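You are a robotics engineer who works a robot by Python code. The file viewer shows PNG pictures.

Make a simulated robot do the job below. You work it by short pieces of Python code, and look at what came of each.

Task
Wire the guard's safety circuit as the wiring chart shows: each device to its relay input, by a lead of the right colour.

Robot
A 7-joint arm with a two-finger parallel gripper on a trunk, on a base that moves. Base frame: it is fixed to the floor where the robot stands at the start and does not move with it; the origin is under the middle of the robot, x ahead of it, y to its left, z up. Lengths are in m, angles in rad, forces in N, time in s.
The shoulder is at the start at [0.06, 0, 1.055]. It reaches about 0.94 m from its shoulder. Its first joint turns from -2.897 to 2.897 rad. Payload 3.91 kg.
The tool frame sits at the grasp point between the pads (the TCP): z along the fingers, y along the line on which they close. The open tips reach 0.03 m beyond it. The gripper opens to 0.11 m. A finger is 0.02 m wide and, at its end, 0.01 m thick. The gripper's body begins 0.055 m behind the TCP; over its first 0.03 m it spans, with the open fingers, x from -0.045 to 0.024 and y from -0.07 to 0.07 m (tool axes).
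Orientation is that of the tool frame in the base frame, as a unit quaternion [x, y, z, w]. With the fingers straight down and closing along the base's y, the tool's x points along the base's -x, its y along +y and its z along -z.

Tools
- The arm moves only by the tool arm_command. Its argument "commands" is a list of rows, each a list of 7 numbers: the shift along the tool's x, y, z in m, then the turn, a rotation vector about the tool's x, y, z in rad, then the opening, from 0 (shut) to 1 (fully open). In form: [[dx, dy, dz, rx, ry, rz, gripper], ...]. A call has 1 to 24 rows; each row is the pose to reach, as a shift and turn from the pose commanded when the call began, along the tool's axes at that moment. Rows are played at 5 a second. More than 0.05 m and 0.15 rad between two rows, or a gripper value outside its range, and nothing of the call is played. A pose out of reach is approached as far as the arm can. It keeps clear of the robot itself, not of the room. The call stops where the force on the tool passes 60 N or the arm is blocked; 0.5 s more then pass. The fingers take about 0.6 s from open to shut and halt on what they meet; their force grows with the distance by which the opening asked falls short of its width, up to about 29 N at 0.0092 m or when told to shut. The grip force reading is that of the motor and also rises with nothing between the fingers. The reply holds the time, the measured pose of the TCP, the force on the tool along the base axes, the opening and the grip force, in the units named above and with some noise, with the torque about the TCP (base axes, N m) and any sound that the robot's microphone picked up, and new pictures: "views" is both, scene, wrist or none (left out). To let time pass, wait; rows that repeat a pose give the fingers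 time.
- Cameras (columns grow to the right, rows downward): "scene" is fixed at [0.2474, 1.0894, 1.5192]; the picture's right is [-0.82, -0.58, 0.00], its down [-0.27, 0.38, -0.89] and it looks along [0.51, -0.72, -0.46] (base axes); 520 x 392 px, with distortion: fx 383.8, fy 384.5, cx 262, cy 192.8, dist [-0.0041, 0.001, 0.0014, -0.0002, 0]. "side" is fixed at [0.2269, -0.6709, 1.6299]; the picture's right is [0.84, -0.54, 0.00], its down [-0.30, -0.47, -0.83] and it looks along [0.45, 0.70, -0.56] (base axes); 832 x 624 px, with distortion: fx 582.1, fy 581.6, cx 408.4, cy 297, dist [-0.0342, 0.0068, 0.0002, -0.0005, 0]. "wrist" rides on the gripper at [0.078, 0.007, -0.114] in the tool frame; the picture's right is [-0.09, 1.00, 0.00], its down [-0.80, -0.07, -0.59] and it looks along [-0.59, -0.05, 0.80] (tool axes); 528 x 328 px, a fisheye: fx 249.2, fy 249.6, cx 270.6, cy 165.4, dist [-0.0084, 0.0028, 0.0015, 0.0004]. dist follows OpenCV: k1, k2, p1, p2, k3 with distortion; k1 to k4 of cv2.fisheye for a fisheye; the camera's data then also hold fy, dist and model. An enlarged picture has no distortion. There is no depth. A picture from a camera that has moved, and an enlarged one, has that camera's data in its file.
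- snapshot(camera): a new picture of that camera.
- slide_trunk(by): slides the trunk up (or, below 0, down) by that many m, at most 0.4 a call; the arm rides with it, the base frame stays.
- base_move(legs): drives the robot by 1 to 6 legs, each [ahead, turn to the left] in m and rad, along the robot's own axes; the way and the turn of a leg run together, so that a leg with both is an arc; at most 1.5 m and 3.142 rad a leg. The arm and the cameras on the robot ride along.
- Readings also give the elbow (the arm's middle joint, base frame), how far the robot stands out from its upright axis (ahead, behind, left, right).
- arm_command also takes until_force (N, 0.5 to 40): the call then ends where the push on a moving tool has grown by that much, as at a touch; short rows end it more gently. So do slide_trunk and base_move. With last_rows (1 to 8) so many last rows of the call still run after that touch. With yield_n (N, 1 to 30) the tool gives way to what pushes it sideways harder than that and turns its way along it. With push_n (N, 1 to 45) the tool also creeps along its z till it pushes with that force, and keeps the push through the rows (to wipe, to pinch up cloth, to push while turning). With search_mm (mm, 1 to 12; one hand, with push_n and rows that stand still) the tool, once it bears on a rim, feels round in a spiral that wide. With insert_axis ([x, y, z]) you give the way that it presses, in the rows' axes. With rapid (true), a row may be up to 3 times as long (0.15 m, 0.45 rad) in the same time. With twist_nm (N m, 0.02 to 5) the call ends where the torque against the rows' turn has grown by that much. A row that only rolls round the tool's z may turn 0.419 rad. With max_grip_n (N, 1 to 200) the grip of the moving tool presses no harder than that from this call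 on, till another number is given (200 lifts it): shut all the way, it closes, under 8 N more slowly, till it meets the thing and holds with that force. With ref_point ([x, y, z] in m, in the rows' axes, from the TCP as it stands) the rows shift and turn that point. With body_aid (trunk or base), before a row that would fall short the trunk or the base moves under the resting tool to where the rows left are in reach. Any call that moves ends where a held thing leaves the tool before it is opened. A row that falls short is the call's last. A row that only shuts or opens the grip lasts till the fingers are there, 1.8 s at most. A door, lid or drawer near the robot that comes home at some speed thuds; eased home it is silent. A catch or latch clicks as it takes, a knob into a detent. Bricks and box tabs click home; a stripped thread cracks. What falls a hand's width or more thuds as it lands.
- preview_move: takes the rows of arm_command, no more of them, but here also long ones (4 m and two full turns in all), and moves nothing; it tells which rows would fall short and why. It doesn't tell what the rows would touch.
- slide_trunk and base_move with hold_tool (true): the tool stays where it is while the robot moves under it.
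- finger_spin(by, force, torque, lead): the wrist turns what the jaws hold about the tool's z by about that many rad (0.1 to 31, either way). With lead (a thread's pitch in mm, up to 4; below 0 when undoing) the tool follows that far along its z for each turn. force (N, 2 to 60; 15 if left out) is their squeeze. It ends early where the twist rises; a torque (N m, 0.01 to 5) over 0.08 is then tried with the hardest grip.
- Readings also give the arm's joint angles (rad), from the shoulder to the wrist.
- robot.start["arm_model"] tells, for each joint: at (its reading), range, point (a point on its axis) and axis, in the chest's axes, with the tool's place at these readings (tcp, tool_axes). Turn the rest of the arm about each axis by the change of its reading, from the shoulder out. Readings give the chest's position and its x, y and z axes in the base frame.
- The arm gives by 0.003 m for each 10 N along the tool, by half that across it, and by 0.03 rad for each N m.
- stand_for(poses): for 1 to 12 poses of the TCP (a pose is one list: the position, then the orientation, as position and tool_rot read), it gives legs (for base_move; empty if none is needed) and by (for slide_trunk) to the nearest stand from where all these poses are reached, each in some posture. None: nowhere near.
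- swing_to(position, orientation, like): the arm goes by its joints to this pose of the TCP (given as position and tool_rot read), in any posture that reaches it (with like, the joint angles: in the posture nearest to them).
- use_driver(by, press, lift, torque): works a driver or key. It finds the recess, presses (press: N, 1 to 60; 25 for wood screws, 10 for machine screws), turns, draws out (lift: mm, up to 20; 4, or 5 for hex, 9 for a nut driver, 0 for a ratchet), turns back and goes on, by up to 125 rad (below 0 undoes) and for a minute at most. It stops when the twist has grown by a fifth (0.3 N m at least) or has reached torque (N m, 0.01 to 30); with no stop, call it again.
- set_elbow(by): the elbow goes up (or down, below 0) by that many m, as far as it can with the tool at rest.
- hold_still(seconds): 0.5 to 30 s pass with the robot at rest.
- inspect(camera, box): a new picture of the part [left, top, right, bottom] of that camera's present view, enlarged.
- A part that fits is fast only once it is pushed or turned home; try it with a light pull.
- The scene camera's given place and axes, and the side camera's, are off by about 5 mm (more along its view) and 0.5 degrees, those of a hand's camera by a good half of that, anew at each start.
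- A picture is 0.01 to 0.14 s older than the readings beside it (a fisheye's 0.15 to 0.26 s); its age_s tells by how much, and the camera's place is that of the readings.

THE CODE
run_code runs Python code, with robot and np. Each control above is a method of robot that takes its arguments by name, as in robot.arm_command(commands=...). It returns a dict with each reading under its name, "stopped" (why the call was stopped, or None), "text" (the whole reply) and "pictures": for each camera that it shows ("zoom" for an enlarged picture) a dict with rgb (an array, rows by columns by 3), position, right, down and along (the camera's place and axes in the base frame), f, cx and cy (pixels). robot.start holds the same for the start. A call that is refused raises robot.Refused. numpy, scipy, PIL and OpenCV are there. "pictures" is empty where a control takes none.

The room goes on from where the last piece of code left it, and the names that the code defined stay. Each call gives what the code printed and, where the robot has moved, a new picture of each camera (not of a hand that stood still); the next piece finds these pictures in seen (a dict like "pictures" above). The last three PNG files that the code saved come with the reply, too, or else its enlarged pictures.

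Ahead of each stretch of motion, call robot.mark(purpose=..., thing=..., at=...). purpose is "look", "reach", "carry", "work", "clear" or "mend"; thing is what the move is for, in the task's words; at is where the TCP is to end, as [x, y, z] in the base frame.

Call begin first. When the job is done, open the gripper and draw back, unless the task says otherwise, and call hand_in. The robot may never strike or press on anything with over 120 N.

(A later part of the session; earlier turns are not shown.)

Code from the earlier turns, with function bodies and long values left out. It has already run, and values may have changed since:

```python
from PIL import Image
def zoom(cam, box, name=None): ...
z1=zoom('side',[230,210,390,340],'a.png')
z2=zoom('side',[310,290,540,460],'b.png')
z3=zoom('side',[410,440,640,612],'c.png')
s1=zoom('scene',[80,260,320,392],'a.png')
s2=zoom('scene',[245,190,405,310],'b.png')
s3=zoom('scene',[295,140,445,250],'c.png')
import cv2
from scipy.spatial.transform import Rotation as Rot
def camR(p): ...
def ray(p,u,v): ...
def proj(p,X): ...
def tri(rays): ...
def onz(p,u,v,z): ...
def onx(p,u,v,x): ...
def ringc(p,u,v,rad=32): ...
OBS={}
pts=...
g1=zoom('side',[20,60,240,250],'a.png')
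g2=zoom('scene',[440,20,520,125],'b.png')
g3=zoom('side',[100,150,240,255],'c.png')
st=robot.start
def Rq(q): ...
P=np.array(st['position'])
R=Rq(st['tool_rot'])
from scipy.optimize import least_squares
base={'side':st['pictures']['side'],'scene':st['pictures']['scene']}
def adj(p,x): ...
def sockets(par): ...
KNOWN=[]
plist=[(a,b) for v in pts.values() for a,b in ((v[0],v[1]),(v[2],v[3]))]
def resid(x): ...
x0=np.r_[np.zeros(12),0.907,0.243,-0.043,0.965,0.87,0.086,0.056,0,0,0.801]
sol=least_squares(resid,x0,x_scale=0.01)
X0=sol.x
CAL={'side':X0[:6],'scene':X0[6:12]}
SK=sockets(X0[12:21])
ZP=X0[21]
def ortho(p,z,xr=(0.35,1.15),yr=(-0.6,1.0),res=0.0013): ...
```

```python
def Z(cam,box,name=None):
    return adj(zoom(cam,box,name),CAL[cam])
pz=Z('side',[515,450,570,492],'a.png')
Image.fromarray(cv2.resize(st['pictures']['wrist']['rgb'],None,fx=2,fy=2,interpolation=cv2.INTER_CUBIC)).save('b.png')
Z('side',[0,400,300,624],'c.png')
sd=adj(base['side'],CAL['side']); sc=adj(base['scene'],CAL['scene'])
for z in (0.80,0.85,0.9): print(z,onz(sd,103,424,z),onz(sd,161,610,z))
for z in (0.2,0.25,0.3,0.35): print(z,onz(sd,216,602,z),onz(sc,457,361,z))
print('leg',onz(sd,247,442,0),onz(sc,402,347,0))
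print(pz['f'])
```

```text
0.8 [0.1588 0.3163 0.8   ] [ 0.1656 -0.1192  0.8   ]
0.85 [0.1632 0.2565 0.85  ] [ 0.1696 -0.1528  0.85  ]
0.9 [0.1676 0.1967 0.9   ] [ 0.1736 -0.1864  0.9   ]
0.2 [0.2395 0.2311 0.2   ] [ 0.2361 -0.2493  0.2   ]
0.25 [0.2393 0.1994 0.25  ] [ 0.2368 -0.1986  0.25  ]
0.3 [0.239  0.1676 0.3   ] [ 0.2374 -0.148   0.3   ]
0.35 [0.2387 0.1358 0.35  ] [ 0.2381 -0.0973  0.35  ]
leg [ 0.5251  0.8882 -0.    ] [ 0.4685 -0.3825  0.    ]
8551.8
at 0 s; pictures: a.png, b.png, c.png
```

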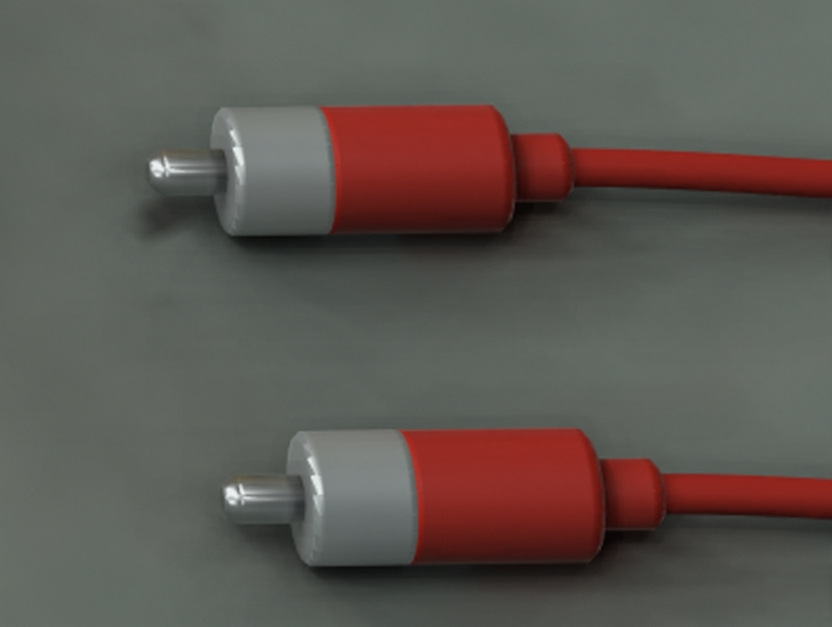

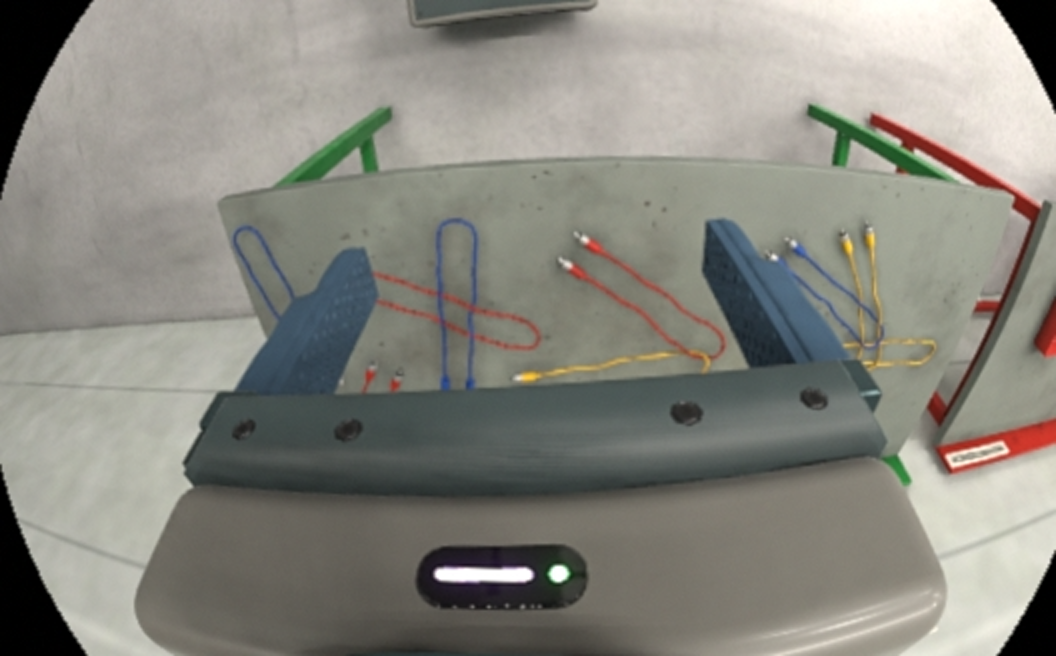

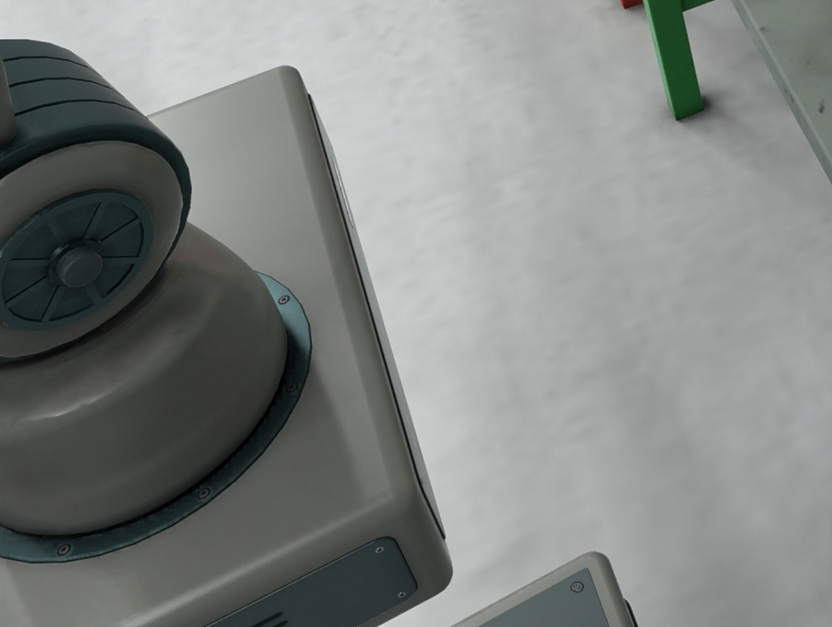

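```python
wp=st['pictures']['wrist']
def tool_ray(p,uv,P,R):
    o,d=ray(p,*uv); return R.T@(o-P),R.T@d
for uv in [(109,197.5),(419,181.5),(92,233),(443,221),(68,300),(473,290),(437,183)]:
    o,d=tool_ray(wp,uv,P,R); print(uv,o+d*(0.024-o[0])/d[0], o+d*(-0.055-o[2])/d[2])
g1a=adj(g1,CAL['side']); g2a=adj(g2,CAL['scene'])
# bulge corners
for uv in [(585,298),(570,207),(555,352),(425,378)]:
    o,d=tool_ray(g1a,uv,P,R); print('side',uv,o+d*(-0.045-o[0])/d[0],o+d*(-0.024-o[0])/d[0],o+d*(0.024-o[0])/d[0])
for uv in [(348,165),(364,103),(378,187),(472,196)]:
    o,d=tool_ray(g2a,uv,P,R); print('scene',uv,o+d*(-0.045-o[0])/d[0],o+d*(-0.024-o[0])/d[0],o+d*(0.024-o[0])/d[0])
AM=st['arm_model']; Q0=np.array(AM['at']); RNG=np.array(AM['range']); JP=np.array(AM['point']); JA=np.array(AM['axis']); JA/=np.linalg.norm(JA,axis=1)[:,None]
T0=np.eye(4); T0[:3,:3]=Rot.from_matrix(np.array(AM['tool_axes']).T).as_matrix(); T0[:3,3]=AM['tcp']
def fk(q,full=False):
    T=np.eye(4); ps=[];ax=[]
    for i in range(7):
        ps.append(T[:3,:3]@JP[i]+T[:3,3]); ax.append(T[:3,:3]@JA[i])
        Ri=Rot.from_rotvec(JA[i]*(q[i]-Q0[i])).as_matrix(); M=np.eye(4); M[:3,:3]=Ri; M[:3,3]=JP[i]-Ri@JP[i]; T=T@M
    T=T@T0
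    return (T,np.array(ps),np.array(ax)) if full else T
print(fk(Q0)); print(fk(np.zeros(7),True))
```

```text
(109, 197.5) [ 0.024  -0.0633 -0.0527] [ 0.0261 -0.0606 -0.055 ]
(419, 181.5) [ 0.024   0.055  -0.0544] [ 0.0245  0.0545 -0.055 ]
(92, 233) [ 0.024  -0.0613 -0.0714] [ 0.0025 -0.0881 -0.055 ]
(443, 221) [ 0.024   0.0551 -0.0735] [-0.0014  0.0774 -0.055 ]
(68, 300) [ 0.024  -0.0577 -0.0982] [-0.1332 -0.2428 -0.055 ]
(473, 290) [ 0.024   0.0538 -0.0979] [-0.1281  0.1832 -0.055 ]
(437, 183) [ 0.024   0.0622 -0.0563] [ 0.0227  0.0635 -0.055 ]
side (585, 298) [-0.045  -0.0089 -0.0578] [-0.024  -0.1202 -0.0947] [ 0.024  -0.3747 -0.1793]
side (570, 207) [-0.045  -0.0201 -0.0958] [-0.024  -0.1298 -0.1271] [ 0.024  -0.3804 -0.1987]
side (555, 352) [-0.045   0.0837 -0.0062] [-0.024  -0.0414 -0.0509] [ 0.024  -0.3273 -0.1529]
side (425, 378) [-0.045   0.6008  0.1784] [-0.024   0.3988  0.1063] [ 0.024  -0.0629 -0.0585]
scene (348, 165) [-0.045   0.0252 -0.0619] [-0.024   0.202  -0.0855] [ 0.024   0.6061 -0.1397]
scene (364, 103) [-0.045   0.0236 -0.0957] [-0.024   0.2006 -0.1133] [ 0.024   0.6054 -0.1535]
scene (378, 187) [-0.045  -0.1563 -0.025 ] [-0.024   0.0533 -0.0553] [ 0.024   0.5322 -0.1247]
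scene (472, 196) [-0.045  -1.2354  0.132 ] [-0.024  -0.8311  0.0733] [ 0.024   0.093  -0.0608]
[[-1.     -0.0019  0.0013  0.3271]
 [-0.0019  1.      0.0002  0.0805]
 [-0.0013  0.0002 -1.      0.2694]
 [ 0.      0.      0.      1.    ]]
(array([[ 1.    ,  0.0001,  0.    ,  0.06  ],
       [-0.0001,  1.    , -0.0001, -0.0002],
       [-0.    ,  0.0001,  1.    ,  0.9351],
       [ 0.    ,  0.    ,  0.    ,  1.    ]]), array([[ 0.06  , -0.0001, -0.1599],
       [ 0.06  , -0.0001,  0.0001],
       [ 0.06  , -0.0001,  0.114 ],
       [ 0.0978, -0.0002,  0.38  ],
       [ 0.06  , -0.0001,  0.492 ],
       [ 0.0599, -0.0002,  0.7301],
       [ 0.0599, -0.0002,  0.8001]]), array([[ 0.    ,  0.0001, -1.    ],
       [ 0.    ,  1.    ,  0.0001],
       [-0.0001, -0.0001,  1.    ],
       [-0.    ,  1.    ,  0.0001],
       [-0.    , -0.0001,  1.    ],
       [ 0.    ,  1.    ,  0.0001],
       [ 0.    , -0.0001,  1.    ]]))
at 0 s; pictures: none, as the robot has not moved
```

```python
from scipy.optimize import minimize
from scipy import ndimage as ndi
RP=0.0075
def colmask(rgb,col):
    f=rgb.astype(float)+4; s=f.sum(2); r,g,b=f[...,0]/s,f[...,1]/s,f[...,2]/s
    if col=='R': v=(r-np.maximum(g,b)-0.06)/0.2
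    elif col=='B': v=(b-r-0.08)/0.2
    else: v=(np.minimum(r,g)-b-0.08)/0.16
    return np.clip(v,0,1)
def udir(psi,el=0): return np.array([np.cos(psi)*np.cos(el),np.sin(psi)*np.cos(el),np.sin(el)])
def circ(F,u,s,r,n=28):
    a=np.cross(u,[0,0,1.]); a/=np.linalg.norm(a); b=np.cross(u,a); t=np.linspace(0,2*np.pi,n,endpoint=False)
    return F+u*s+r*(np.outer(np.cos(t),a)+np.outer(np.sin(t),b))
PARTS={'pin':[(0,.0027),(.0075,.0027),(.009,.0021),(.010,.0008)],'sil':[(0,.0065),(-.001,RP),(-.0125,RP)],'col':[(-.0125,RP),(-.034,RP),(-.035,.0065)],'rel':[(-.035,.004),(-.0415,.004),(-.0425,.003)]}
def hull(p,F,u,part):
    uv=proj(p,np.vstack([circ(F,u,s,r) for s,r in PARTS[part]]))
    return cv2.convexHull(uv.astype(np.float32))[:,0]
def fill(shape,h):
    m=np.zeros(shape,np.uint8); cv2.fillConvexPoly(m,np.round(h*16).astype(np.int32),255,cv2.LINE_AA,4); return m/255.
def zoom_at(cam,X,half=0.045,name=None):
    p=adj(base[cam],CAL[cam]); uv=proj(p,X)[0]; d=(np.array(X)-p['position'])@p['along']; h=max(half*p['f']/d,10)
    H,W=p['rgb'].shape[:2]
    box=[int(max(0,uv[0]-h*1.33)),int(max(0,uv[1]-h)),int(min(W,uv[0]+h*1.33)),int(min(H,uv[1]+h))]
    raw=zoom(cam,box,name); q=adj(raw,CAL[cam]); q['raw']=raw; q['cam']=cam; return q
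def overlay(p,F,u,c=(0,255,0)):
    im=p['rgb'].copy()
    for k in PARTS: cv2.polylines(im,[np.round(hull(p,F,u,k)*16).astype(np.int32)],True,c,1,cv2.LINE_AA,4)
    return im
def fit_plug(F0,psi0,col,cams=('side','scene'),z=None,free=False):
    z=ZP if z is None else z
    F0=np.array([F0[0],F0[1],z]); ps=[zoom_at(c,F0-udir(psi0)*0.016,0.034) for c in cams]
    ms=[colmask(p['rgb'],col) for p in ps]
    def cost1(p,m,F,u,sub):
        hc=hull(p,F,u,'col')/sub; hr=hull(p,F,u,'rel')/sub; hs=hull(p,F,u,'sil')/sub
        M=np.maximum(fill(m.shape,hc),fill(m.shape,hr))
        if (p['position']-F)@u>0: M=M*(1-fill(m.shape,hs))
        return (M*(1-2*m)).sum()/max(m.size,1)*100
    mm=[ndi.gaussian_filter(m,1.0)[::2,::2] if p['cam']=='side' else m for p,m in zip(ps,ms)]
    subs=[2 if p['cam']=='side' else 1 for p in ps]
    def mk(x): return F0+np.array([x[0],x[1],x[3] if free else 0])*1e-3, udir(psi0+x[2]*0.05,x[4]*0.05 if free else 0)
    out=[]
    groups=[list(range(len(ps)))] if free else [[i] for i in range(len(ps))]
    for g in groups:
        f=lambda x: sum(cost1(ps[i],mm[i],*mk(x),subs[i]) for i in g)
        n=5 if free else 3; x=np.zeros(n)
        for s in (4,1):
            x=minimize(f,x,method='Nelder-Mead',options=dict(initial_simplex=np.vstack([x,x+s*np.eye(n)]),xatol=0.03,fatol=1e-4)).x
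        out.append(mk(x))
    ims=[cv2.resize(overlay(p,*out[0 if free else i]),(416,313),interpolation=cv2.INTER_AREA) for i,p in enumerate(ps)]
    return out,ims,ps
def yawof(u): return np.degrees(np.arctan2(u[1],u[0]))
init={'Y1a':(.841,.54,-91),'Y1b':(.794,.541,-93),'Y2a':(.555,.587,-157),'Y2b':(.569,.54,-152),'B1a':(.579,.442,-127),'B1b':(.603,.412,-127),
'Y3a':(.867,.006,-85),'Y3b':(.817,.003,-87),'R1a':(.559,.12,-128),'R1b':(.598,.095,-128),'B2a':(.855,-.092,-5),'B2b':(.848,-.137,-5),
'R2a':(.572,-.238,-115),'R2b':(.614,-.26,-115),'R3a':(.79,-.203,148),'R3b':(.765,-.244,148),'B3a':(.812,-.328,8),'B3b':(.82,-.377,8)}
PL={}; tiles=[]; PLOBS=[]
for k,(x,y,a) in init.items():
    out,ims,ps=fit_plug((x,y),np.radians(a),k[0]); PL[k]=out; tiles.append(ims)
    print(k,out[0][0],round(yawof(out[0][1]),1),'|',out[1][0],round(yawof(out[1][1]),1))
    for (F,u),p in zip(out,ps): PLOBS.append((k,p['cam'],p['raw'],proj(p,F-u*0.024)[0]))
def sheet(ts,n=4):
    ts=list(ts)
    while len(ts)%n: ts.append(np.zeros_like(ts[0]))
    return np.vstack([np.hstack(ts[i:i+n]) for i in range(0,len(ts),n)])
flat=[i for t in tiles for i in t]
for j,nm in enumerate('abc'): Image.fromarray(sheet(flat[j*12:(j+1)*12])).save(nm+'.png')
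```

```text
Y1a [0.8384 0.5331 0.8054] -94.3 | [0.8389 0.534  0.8054] -94.5
Y1b [0.791  0.5366 0.8054] -95.4 | [0.7916 0.5374 0.8054] -95.6
Y2a [0.5515 0.5823 0.8054] -154.4 | [0.5529 0.5832 0.8054] -154.8
Y2b [0.5652 0.5355 0.8054] -147.7 | [0.5667 0.5364 0.8054] -148.4
B1a [0.5775 0.4363 0.8054] -126.1 | [0.5787 0.4375 0.8054] -126.8
B1b [0.6015 0.4069 0.8054] -125.2 | [0.6028 0.4082 0.8054] -125.7
Y3a [ 0.861  -0.0004  0.8054] -84.7 | [0.8609 0.0009 0.8054] -84.2
Y3b [ 0.8128 -0.0034  0.8054] -84.8 | [ 0.8128 -0.0022  0.8054] -84.5
R1a [0.5581 0.1153 0.8054] -129.6 | [0.5589 0.1157 0.8054] -129.7
R1b [0.5971 0.0898 0.8054] -130.0 | [0.5979 0.0904 0.8054] -129.9
B2a [ 0.8496 -0.0874  0.8054] -10.0 | [ 0.8495 -0.0877  0.8054] -9.7
B2b [ 0.8407 -0.1316  0.8054] -11.5 | [ 0.8404 -0.1315  0.8054] -11.3
R2a [ 0.5674 -0.2375  0.8054] -117.4 | [ 0.5679 -0.2379  0.8054] -117.0
R2b [ 0.6105 -0.2601  0.8054] -117.4 | [ 0.611  -0.2608  0.8054] -116.5
R3a [ 0.7899 -0.2047  0.8054] 148.0 | [ 0.7896 -0.2048  0.8054] 147.5
R3b [ 0.7644 -0.2457  0.8054] 148.0 | [ 0.764  -0.2458  0.8054] 147.5
B3a [ 0.8029 -0.3226  0.8054] 10.9 | [ 0.8025 -0.3221  0.8054] 13.4
B3b [ 0.812  -0.3698  0.8054] 10.8 | [ 0.8116 -0.3704  0.8054] 11.6
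at 0 s; pictures: a.png, b.png, c.png
```

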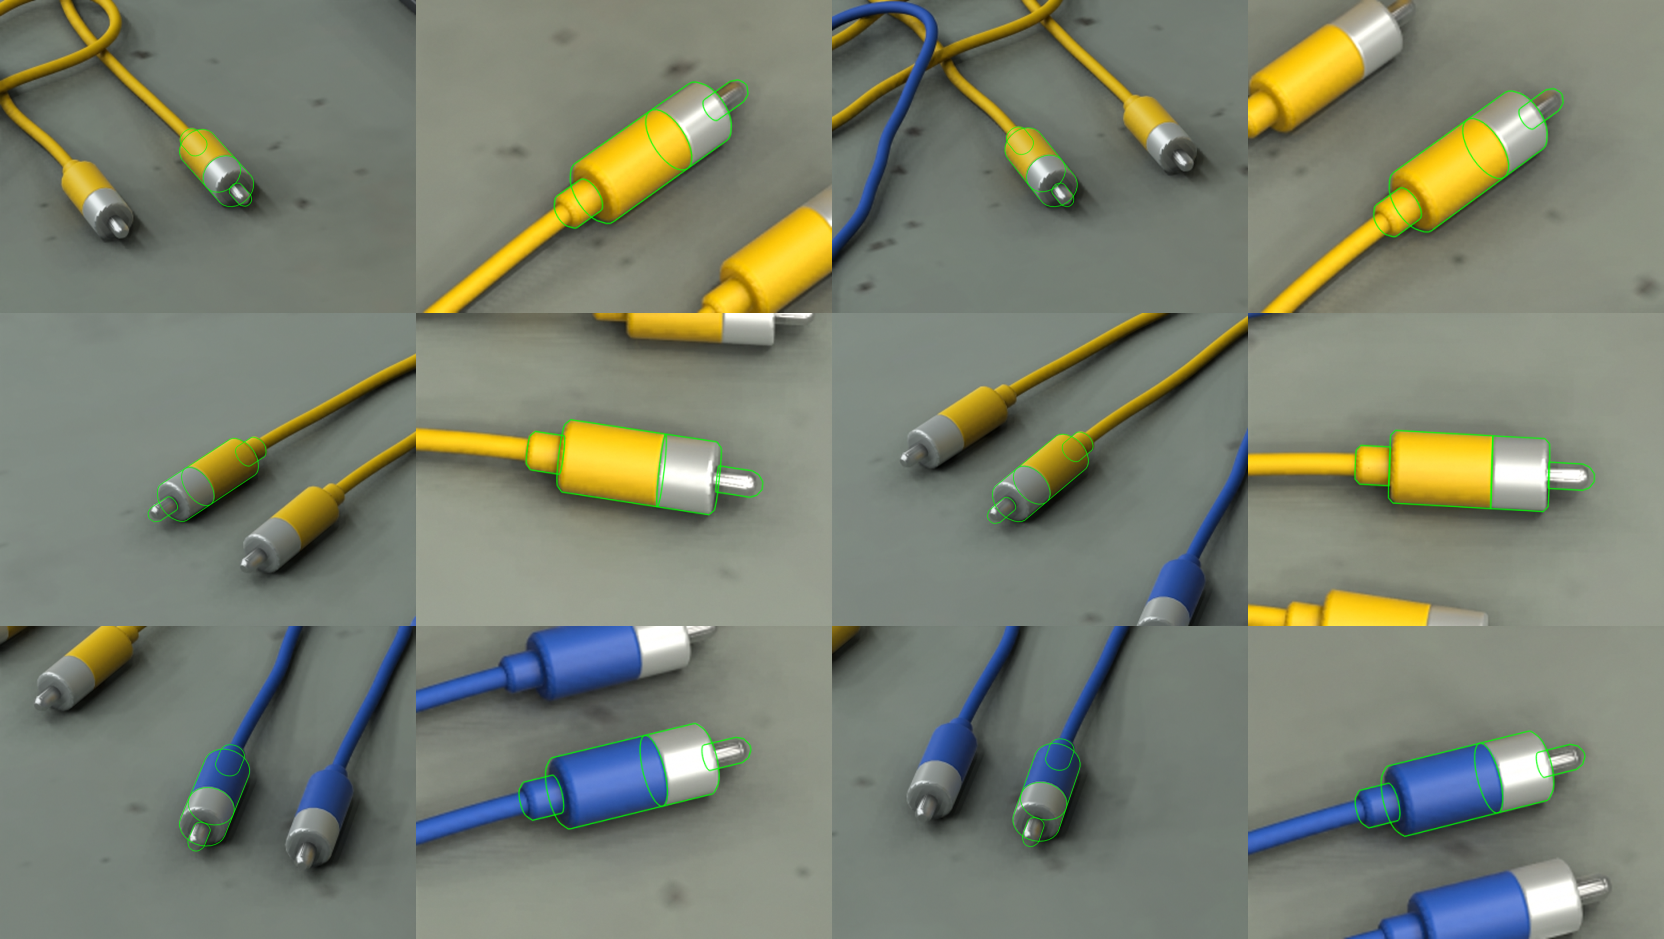

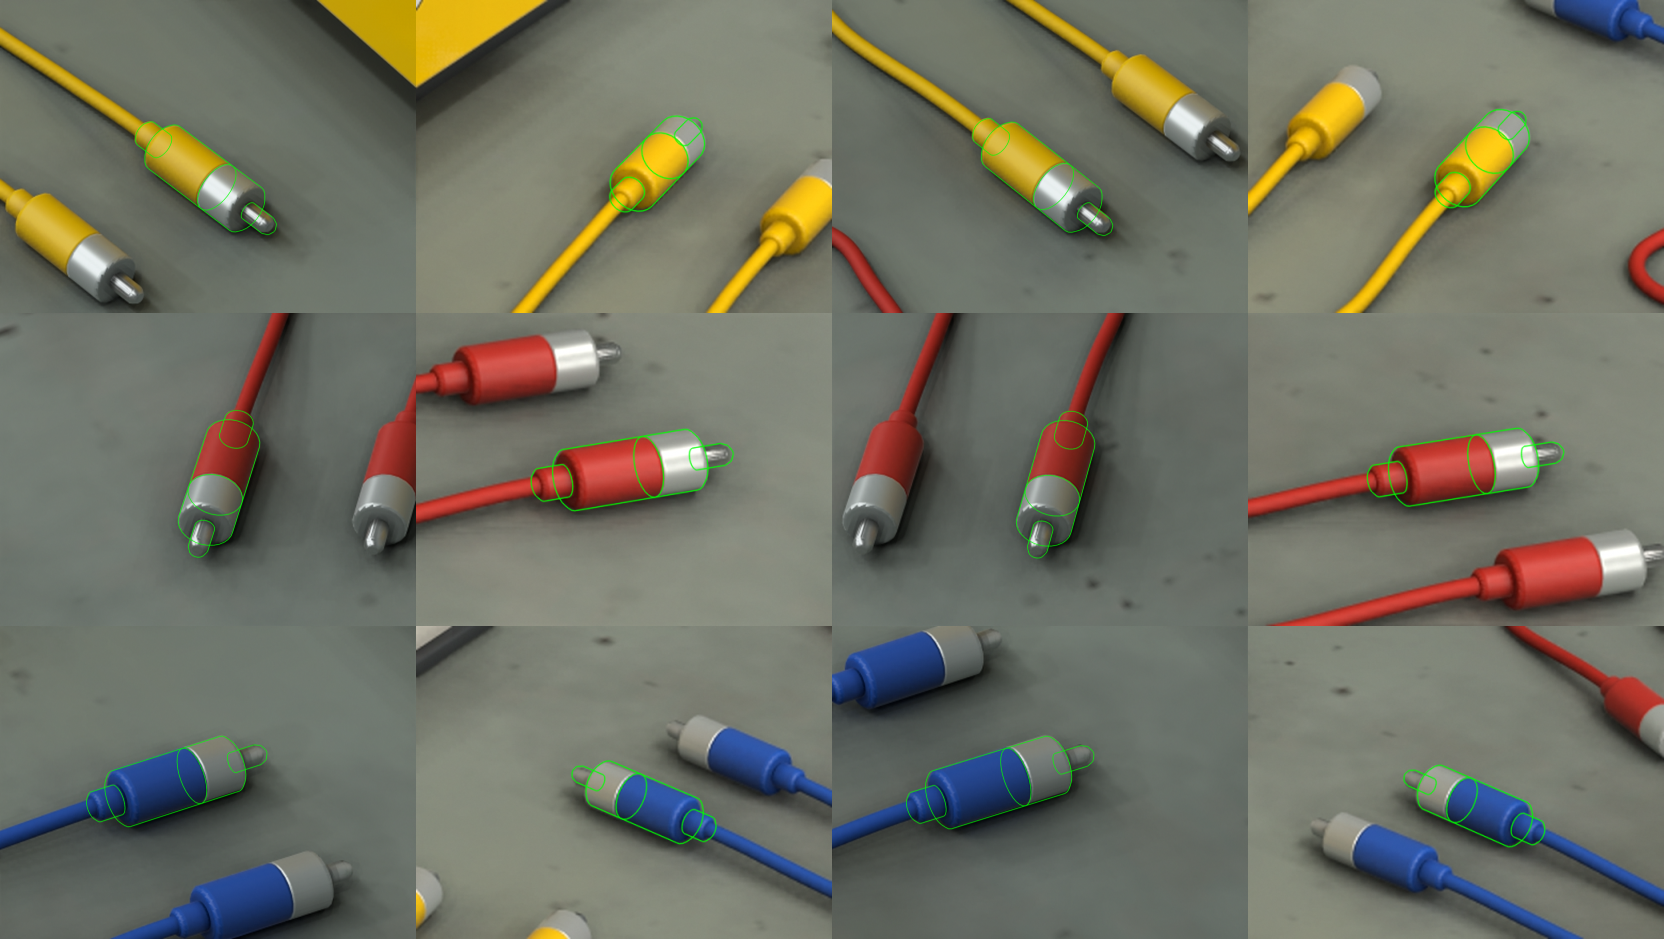

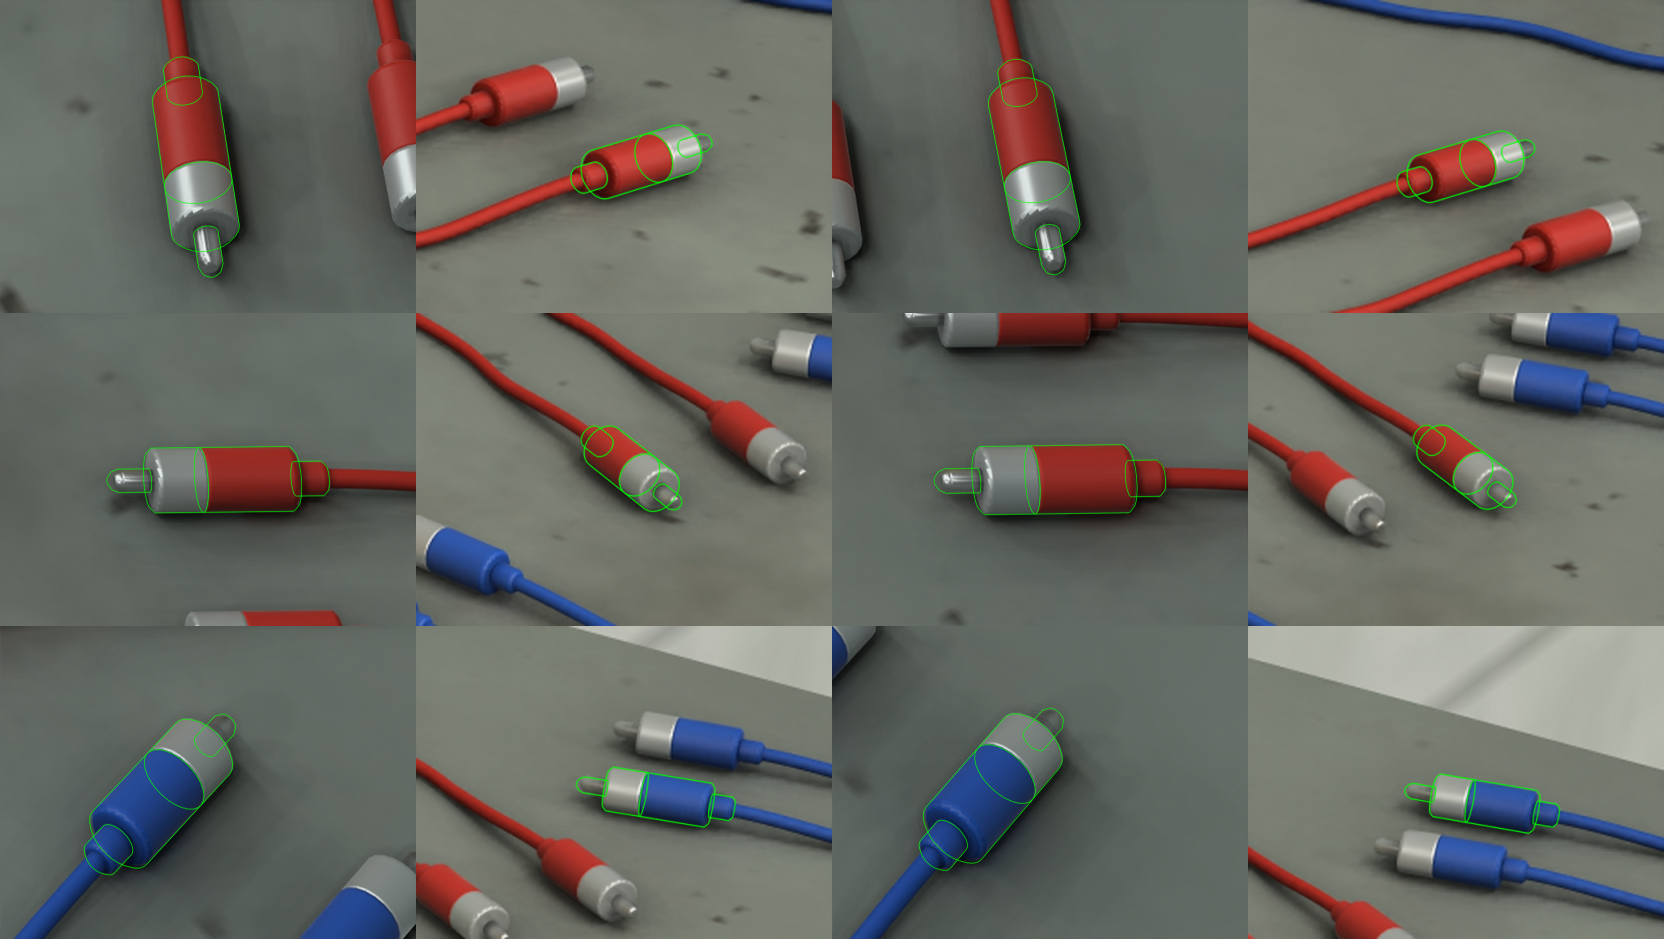

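```python
def toolR(psi,th):
    c,s=np.cos(psi),np.sin(psi)
    return np.array([[-np.cos(th)*c,-np.cos(th)*s,-np.sin(th)],[-s,c,0],[np.sin(th)*c,np.sin(th)*s,-np.cos(th)]]).T
CORNER=np.array([0.01,0,0.03])
def grasp_pose(F,psi,th,back=0.0245,depth=0.006):
    R=toolR(psi,th); C=np.array(F)-udir(psi)*back-np.array([0,0,depth]); return C-R@CORNER,R
def ik(P,R,chest,hd,q0,it=60):
    Rb=Rot.from_euler('z',hd).as_matrix(); Pt=Rb.T@(P-chest); Rt=Rb.T@R; q=q0.copy()
    for _ in range(it):
        T,ps,ax=fk(q,True); e=np.r_[Pt-T[:3,3],Rot.from_matrix(Rt@T[:3,:3].T).as_rotvec()*0.3]
        if np.linalg.norm(e)<2e-4: return q,True
        J=np.vstack([np.cross(ax,T[:3,3]-ps).T,ax.T*0.3])
        dq=J.T@np.linalg.solve(J@J.T+1e-4*np.eye(6),e); m=np.abs(dq).max()
        q=np.clip(q+dq*min(1,0.3/m),RNG[:,0],RNG[:,1])
    return q,False
def seedq(P,R,chest,hd):
    W=P-R[:,2]*0.205-chest; az=np.arctan2(W[1],W[0]-0.06)-hd
    psi=np.arctan2(-R[0,1],R[1,1])-hd
    return np.array([-az,0.6,0,1.5,0,1.0,np.clip((az-psi+np.pi)%(2*np.pi)-np.pi,-2.9,2.9)])
YAW=X0[14]
def check(chest,hd=0,th=35):
    chest=np.array(chest)
    for k in list(PL)+list(SK):
        if k in PL: F,u=PL[k][0]; psi=np.radians(yawof(u))
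        else: F,psi=SK[k],YAW
        P_,R_=grasp_pose(F,psi,np.radians(th)); q,ok=ik(P_,R_,chest,hd,seedq(P_,R_,chest,hd))
        W=P_-R_[:,2]*0.205
        print(k,ok,np.round(q,2),round(np.linalg.norm(W-chest-[0.06*np.cos(hd),0.06*np.sin(hd),0]),3))
check([0.225,0.0,1.1]); print(); check([0.235,0.36,1.1])
```

```text
Y1a False [-0.91  1.52 -0.12  0.33 -0.18  1.73  2.52] 0.893
Y1b False [-0.95  1.53 -0.11  0.33 -0.17  1.76  2.58] 0.868
Y2a False [-0.99  1.54  0.13  0.34  0.19  1.77 -2.57] 0.769
Y2b False [-0.97  1.54  0.1   0.36  0.15  1.8  -2.71] 0.746
B1a True [-0.86  1.28  0.25  0.95 -0.2   1.55 -3.  ] 0.684
B1b True [-1.03  1.25 -0.23  1.02  0.18  1.51  3.  ] 0.674
Y3a True [-0.48  1.07 -0.34  1.48 -0.42  0.79  2.1 ] 0.591
Y3b True [-0.54  1.   -0.37  1.68 -0.46  0.69  2.18] 0.544
R1a True [-0.64  0.84 -0.09  2.04 -0.15  0.85  2.95] 0.448
R1b True [-0.56  0.87 -0.12  1.96 -0.18  0.89  2.89] 0.469
B2a True [ 0.12  0.83 -0.04  2.09 -0.   -0.38  0.05] 0.433
B2b True [ 0.29  0.83  0.05  2.09  0.01 -0.38 -0.07] 0.432
R2a True [-0.2   0.88 -0.54  2.26 -0.62  0.31  2.46] 0.381
R2b True [-0.1   0.9  -0.48  2.11 -0.58  0.41  2.36] 0.427
R3a True [ 0.44  1.33  0.06  0.8   0.03  1.61 -3.  ] 0.702
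R3b True [ 0.57  1.32  0.2   0.85 -0.14  1.6  -3.  ] 0.697
B3a True [ 1.19  1.04  0.59  1.78  0.38  0.14 -1.5 ] 0.52
B3b True [ 1.17  1.07  0.52  1.62  0.39  0.27 -1.51] 0.559
D1 False [-0.9   1.34 -0.19  0.33 -0.3   1.1   1.02] 0.775
R1 True [-0.9   1.18 -0.31  0.97 -0.3   0.63  1.09] 0.682
D2 True [-0.89  1.14 -0.24  0.74 -0.3   0.88  1.01] 0.708
R2 True [-0.89  1.07 -0.34  1.22 -0.31  0.46  1.08] 0.642
D3 True [-0.86  0.93 -0.28  1.19 -0.33  0.62  1.01] 0.647
R3 True [-0.87  0.99 -0.38  1.41 -0.29  0.33  1.03] 0.606
D4 True [-0.81  0.79 -0.32  1.47 -0.33  0.43  0.95] 0.592
R4 True [-0.83  0.93 -0.4   1.56 -0.28  0.21  0.96] 0.572
D5 True [-0.72  0.69 -0.35  1.68 -0.31  0.29  0.82] 0.545
R5 True [-0.77  0.88 -0.41  1.68 -0.25  0.11  0.86] 0.543
D6 True [-0.57  0.61 -0.32  1.82 -0.25  0.17  0.63] 0.509
R6 True [-0.67  0.83 -0.39  1.78 -0.2   0.02  0.71] 0.518
D7 True [-0.33  0.55 -0.21  1.91 -0.15  0.09  0.36] 0.485
R7 True [-0.53  0.79 -0.33  1.86 -0.15 -0.05  0.55] 0.497
D8 True [ 0.01  0.53 -0.02  1.94 -0.01  0.07  0.03] 0.476
R8 True [-0.35  0.75 -0.24  1.91 -0.09 -0.11  0.36] 0.483
D9 True [ 0.35  0.55  0.18  1.92  0.12  0.09 -0.3 ] 0.482
R9 True [-0.14  0.73 -0.11  1.94 -0.04 -0.13  0.16] 0.475

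Y1a True [-0.65  1.18 -0.22  1.17 -0.32  1.18  2.35] 0.65
Y1b True [-0.7   1.1  -0.22  1.36 -0.31  1.1   2.43] 0.615
Y2a True [-0.58  0.9   0.07  1.86  0.07  0.99 -3.  ] 0.497
Y2b True [-0.44  0.89  0.17  1.91 -0.14  0.97 -3.  ] 0.484
B1a True [-0.61  0.83 -0.14  2.09 -0.21  0.8   2.88] 0.433
B1b True [-0.55  0.84 -0.17  2.06 -0.26  0.79  2.82] 0.441
Y3a True [ 0.08  1.12 -0.45  1.44 -0.4   0.44  1.58] 0.599
Y3b True [ 0.04  1.06 -0.52  1.63 -0.41  0.31  1.6 ] 0.557
R1a True [-0.05  0.86 -0.44  2.21 -0.57  0.43  2.52] 0.395
R1b True [ 0.03  0.89 -0.41  2.06 -0.52  0.53  2.43] 0.44
B2a True [ 1.08  1.1   0.43  1.46  0.24  0.17 -1.02] 0.594
B2b True [ 1.1   1.14  0.41  1.35  0.25  0.25 -1.03] 0.618
R2a True [ 0.62  1.1  -0.48  1.51 -0.4   0.4   1.6 ] 0.585
R2b True [ 0.66  1.16 -0.41  1.3  -0.39  0.55  1.57] 0.628
R3a False [ 0.79  1.52 -0.04  0.33 -0.08  1.82  2.89] 0.902
R3b False [ 0.84  1.52 -0.05  0.33 -0.09  1.81  2.84] 0.915
B3a False [ 1.13  1.54  0.25  0.33  0.33  1.12 -1.47] 0.803
B3b False [ 1.14  1.53  0.24  0.33  0.32  1.11 -1.47] 0.849
D1 True [-0.7   0.68 -0.34  1.69 -0.3   0.27  0.79] 0.541
R1 True [-0.46  0.78 -0.29  1.87 -0.12 -0.07  0.47] 0.494
D2 True [-0.53  0.6  -0.3   1.83 -0.23  0.16  0.59] 0.506
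R2 True [-0.26  0.74 -0.18  1.92 -0.07 -0.11  0.28] 0.482
D3 True [-0.27  0.55 -0.18  1.91 -0.12  0.09  0.3 ] 0.485
R3 True [-0.04  0.73 -0.05  1.94 -0.02 -0.13  0.07] 0.476
D4 True [ 0.07  0.53  0.02  1.93  0.01  0.07 -0.03] 0.479
R4 True [ 0.19  0.73  0.1   1.93  0.04 -0.13 -0.14] 0.477
D5 True [ 0.39  0.56  0.21  1.9   0.15  0.1  -0.36] 0.488
R5 True [ 0.41  0.75  0.23  1.91  0.09 -0.1  -0.35] 0.485
D6 True [ 0.64  0.62  0.31  1.81  0.25  0.17 -0.63] 0.512
R6 True [ 0.59  0.79  0.32  1.85  0.14 -0.05 -0.53] 0.499
D7 True [ 0.79  0.7   0.34  1.66  0.31  0.29 -0.82] 0.548
R7 True [ 0.73  0.83  0.38  1.78  0.19  0.02 -0.7 ] 0.519
D8 True [ 0.88  0.8   0.32  1.46  0.33  0.44 -0.94] 0.595
R8 True [ 0.83  0.88  0.4   1.68  0.25  0.11 -0.85] 0.544
D9 True [ 0.93  0.93  0.28  1.18  0.33  0.63 -1.  ] 0.65
R9 True [ 0.89  0.93  0.4   1.56  0.28  0.21 -0.95] 0.573
at 0 s; pictures: none, as the robot has not moved
```

```python
LAST={}
def upd(r):
    LAST.clear(); LAST.update(r); return r
def pose(r=None):
    r=r or LAST; return np.array(r['position'],float),Rq(r['tool_rot'])
def brief(r):
    print({k:r.get(k) for k in ('stopped','time_s','position','contact_force','ft_torque','opening','grasp_force','joint angles')})
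    extra=[l for l in r['text'].split('\n') if l.split(':')[0] not in ('time_s','position','tool_rot','contact_force','ft_torque','opening','grasp_force','joint angles','elbow','trunk travel left (down, up)','robot x, y, heading','stands out','chest position','chest axes')]
    if extra: print(' | '.join(extra))
robot.mark(purpose='reach',thing='yellow lead in front of the relay',at=[0.552,0.08,1.324])
r=upd(robot.base_move(legs=[[0.225,0.0]])); print(r['text'])
```

```text
time_s: 2.0
position: [0.5547, 0.081, 1.3243]
tool_rot: [-0.001, 1.0, 0.0, 0.001]
contact_force: [-0.7, -0.3, -0.2]
ft_torque: [0.01, 0.0, 0.02]
opening: 0.1102
grasp_force: 0.1
joint angles: [-0.358, -0.257, -0.045, 1.655, -0.012, 1.742, 0.309]
elbow: [0.2342, -0.0207, 1.4336]
trunk travel left (down, up): [-0.5, 0.11]
robot x, y, heading: [0.2255, -0.0027, 0.0]
stands out: [0.376, 0.25, 0.258, 0.258]
chest position: [0.2279, 0.0002, 1.055]
chest axes: [[1.0, -0.0009, -0.0003], [0.0009, 1.0, -0.0001], [0.0003, 0.0001, 1.0]]
at 2 s; pictures: scene, wrist, side
```

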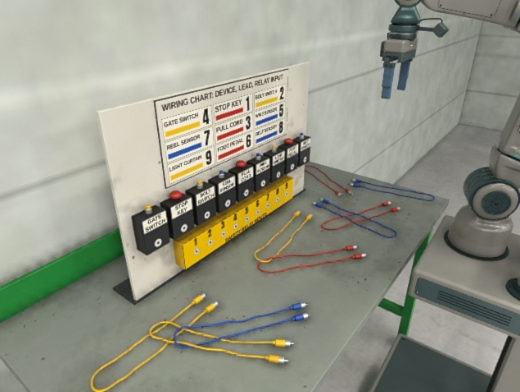

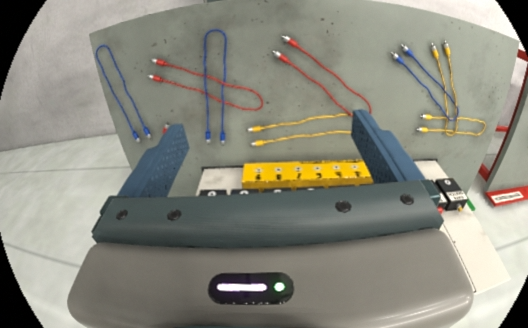

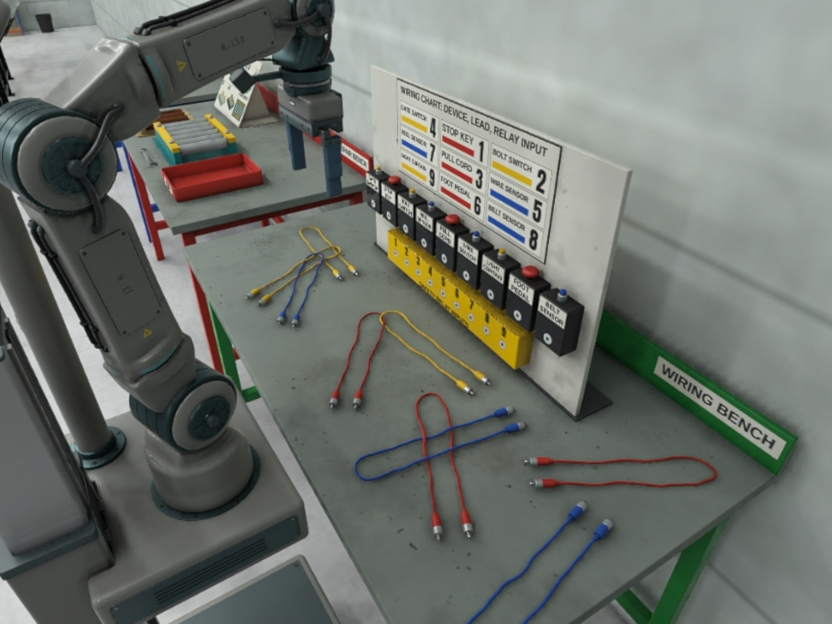

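```python
P1,R1_=pose()
def finger_overlay(p,P,R,op,c=(0,255,0),t=0.010):
    im=p['rgb'].copy()
    for sy in (-1,1):
        V=np.array([[sx*0.01,sy*(op/2+ty),z] for sx in (-1,1) for ty in (0,t) for z in (0.03,0.005)])
        uv=proj(p,P+V@R.T)
        for i in range(8):
            for j in range(i):
                if bin(i^j).count('1')==1: cv2.line(im,tuple(np.round(uv[i]*16).astype(int).tolist()),tuple(np.round(uv[j]*16).astype(int).tolist()),c,1,cv2.LINE_AA,4)
    return im
f1=zoom_at('side',P1+R1_@[0,0,0.015],0.065); f2=zoom_at('scene',P1+R1_@[0,0,0.015],0.04)
Image.fromarray(finger_overlay(f1,P1,R1_,0.11)).save('a.png')
Image.fromarray(cv2.resize(finger_overlay(f2,P1,R1_,0.11),None,fx=2,fy=2,interpolation=cv2.INTER_CUBIC)).save('b.png')
w1=zoom('wrist',[130,20,400,190]); 
im=w1['rgb'].copy()
for k in PL:
    F,u=PL[k][0]
    uv=proj(w1,[F,F-u*0.035]); 
    for a in uv: cv2.circle(im,tuple(np.round(a).astype(int).tolist()),1,(0,255,0),-1)
for k in SK:
    a=proj(w1,SK[k])[0]; cv2.circle(im,tuple(np.round(a).astype(int).tolist()),1,(255,0,255),-1)
Image.fromarray(cv2.resize(im,None,fx=2,fy=2,interpolation=cv2.INTER_CUBIC)).save('c.png')
```

```text
at 2 s; pictures: a.png, b.png, c.png
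```

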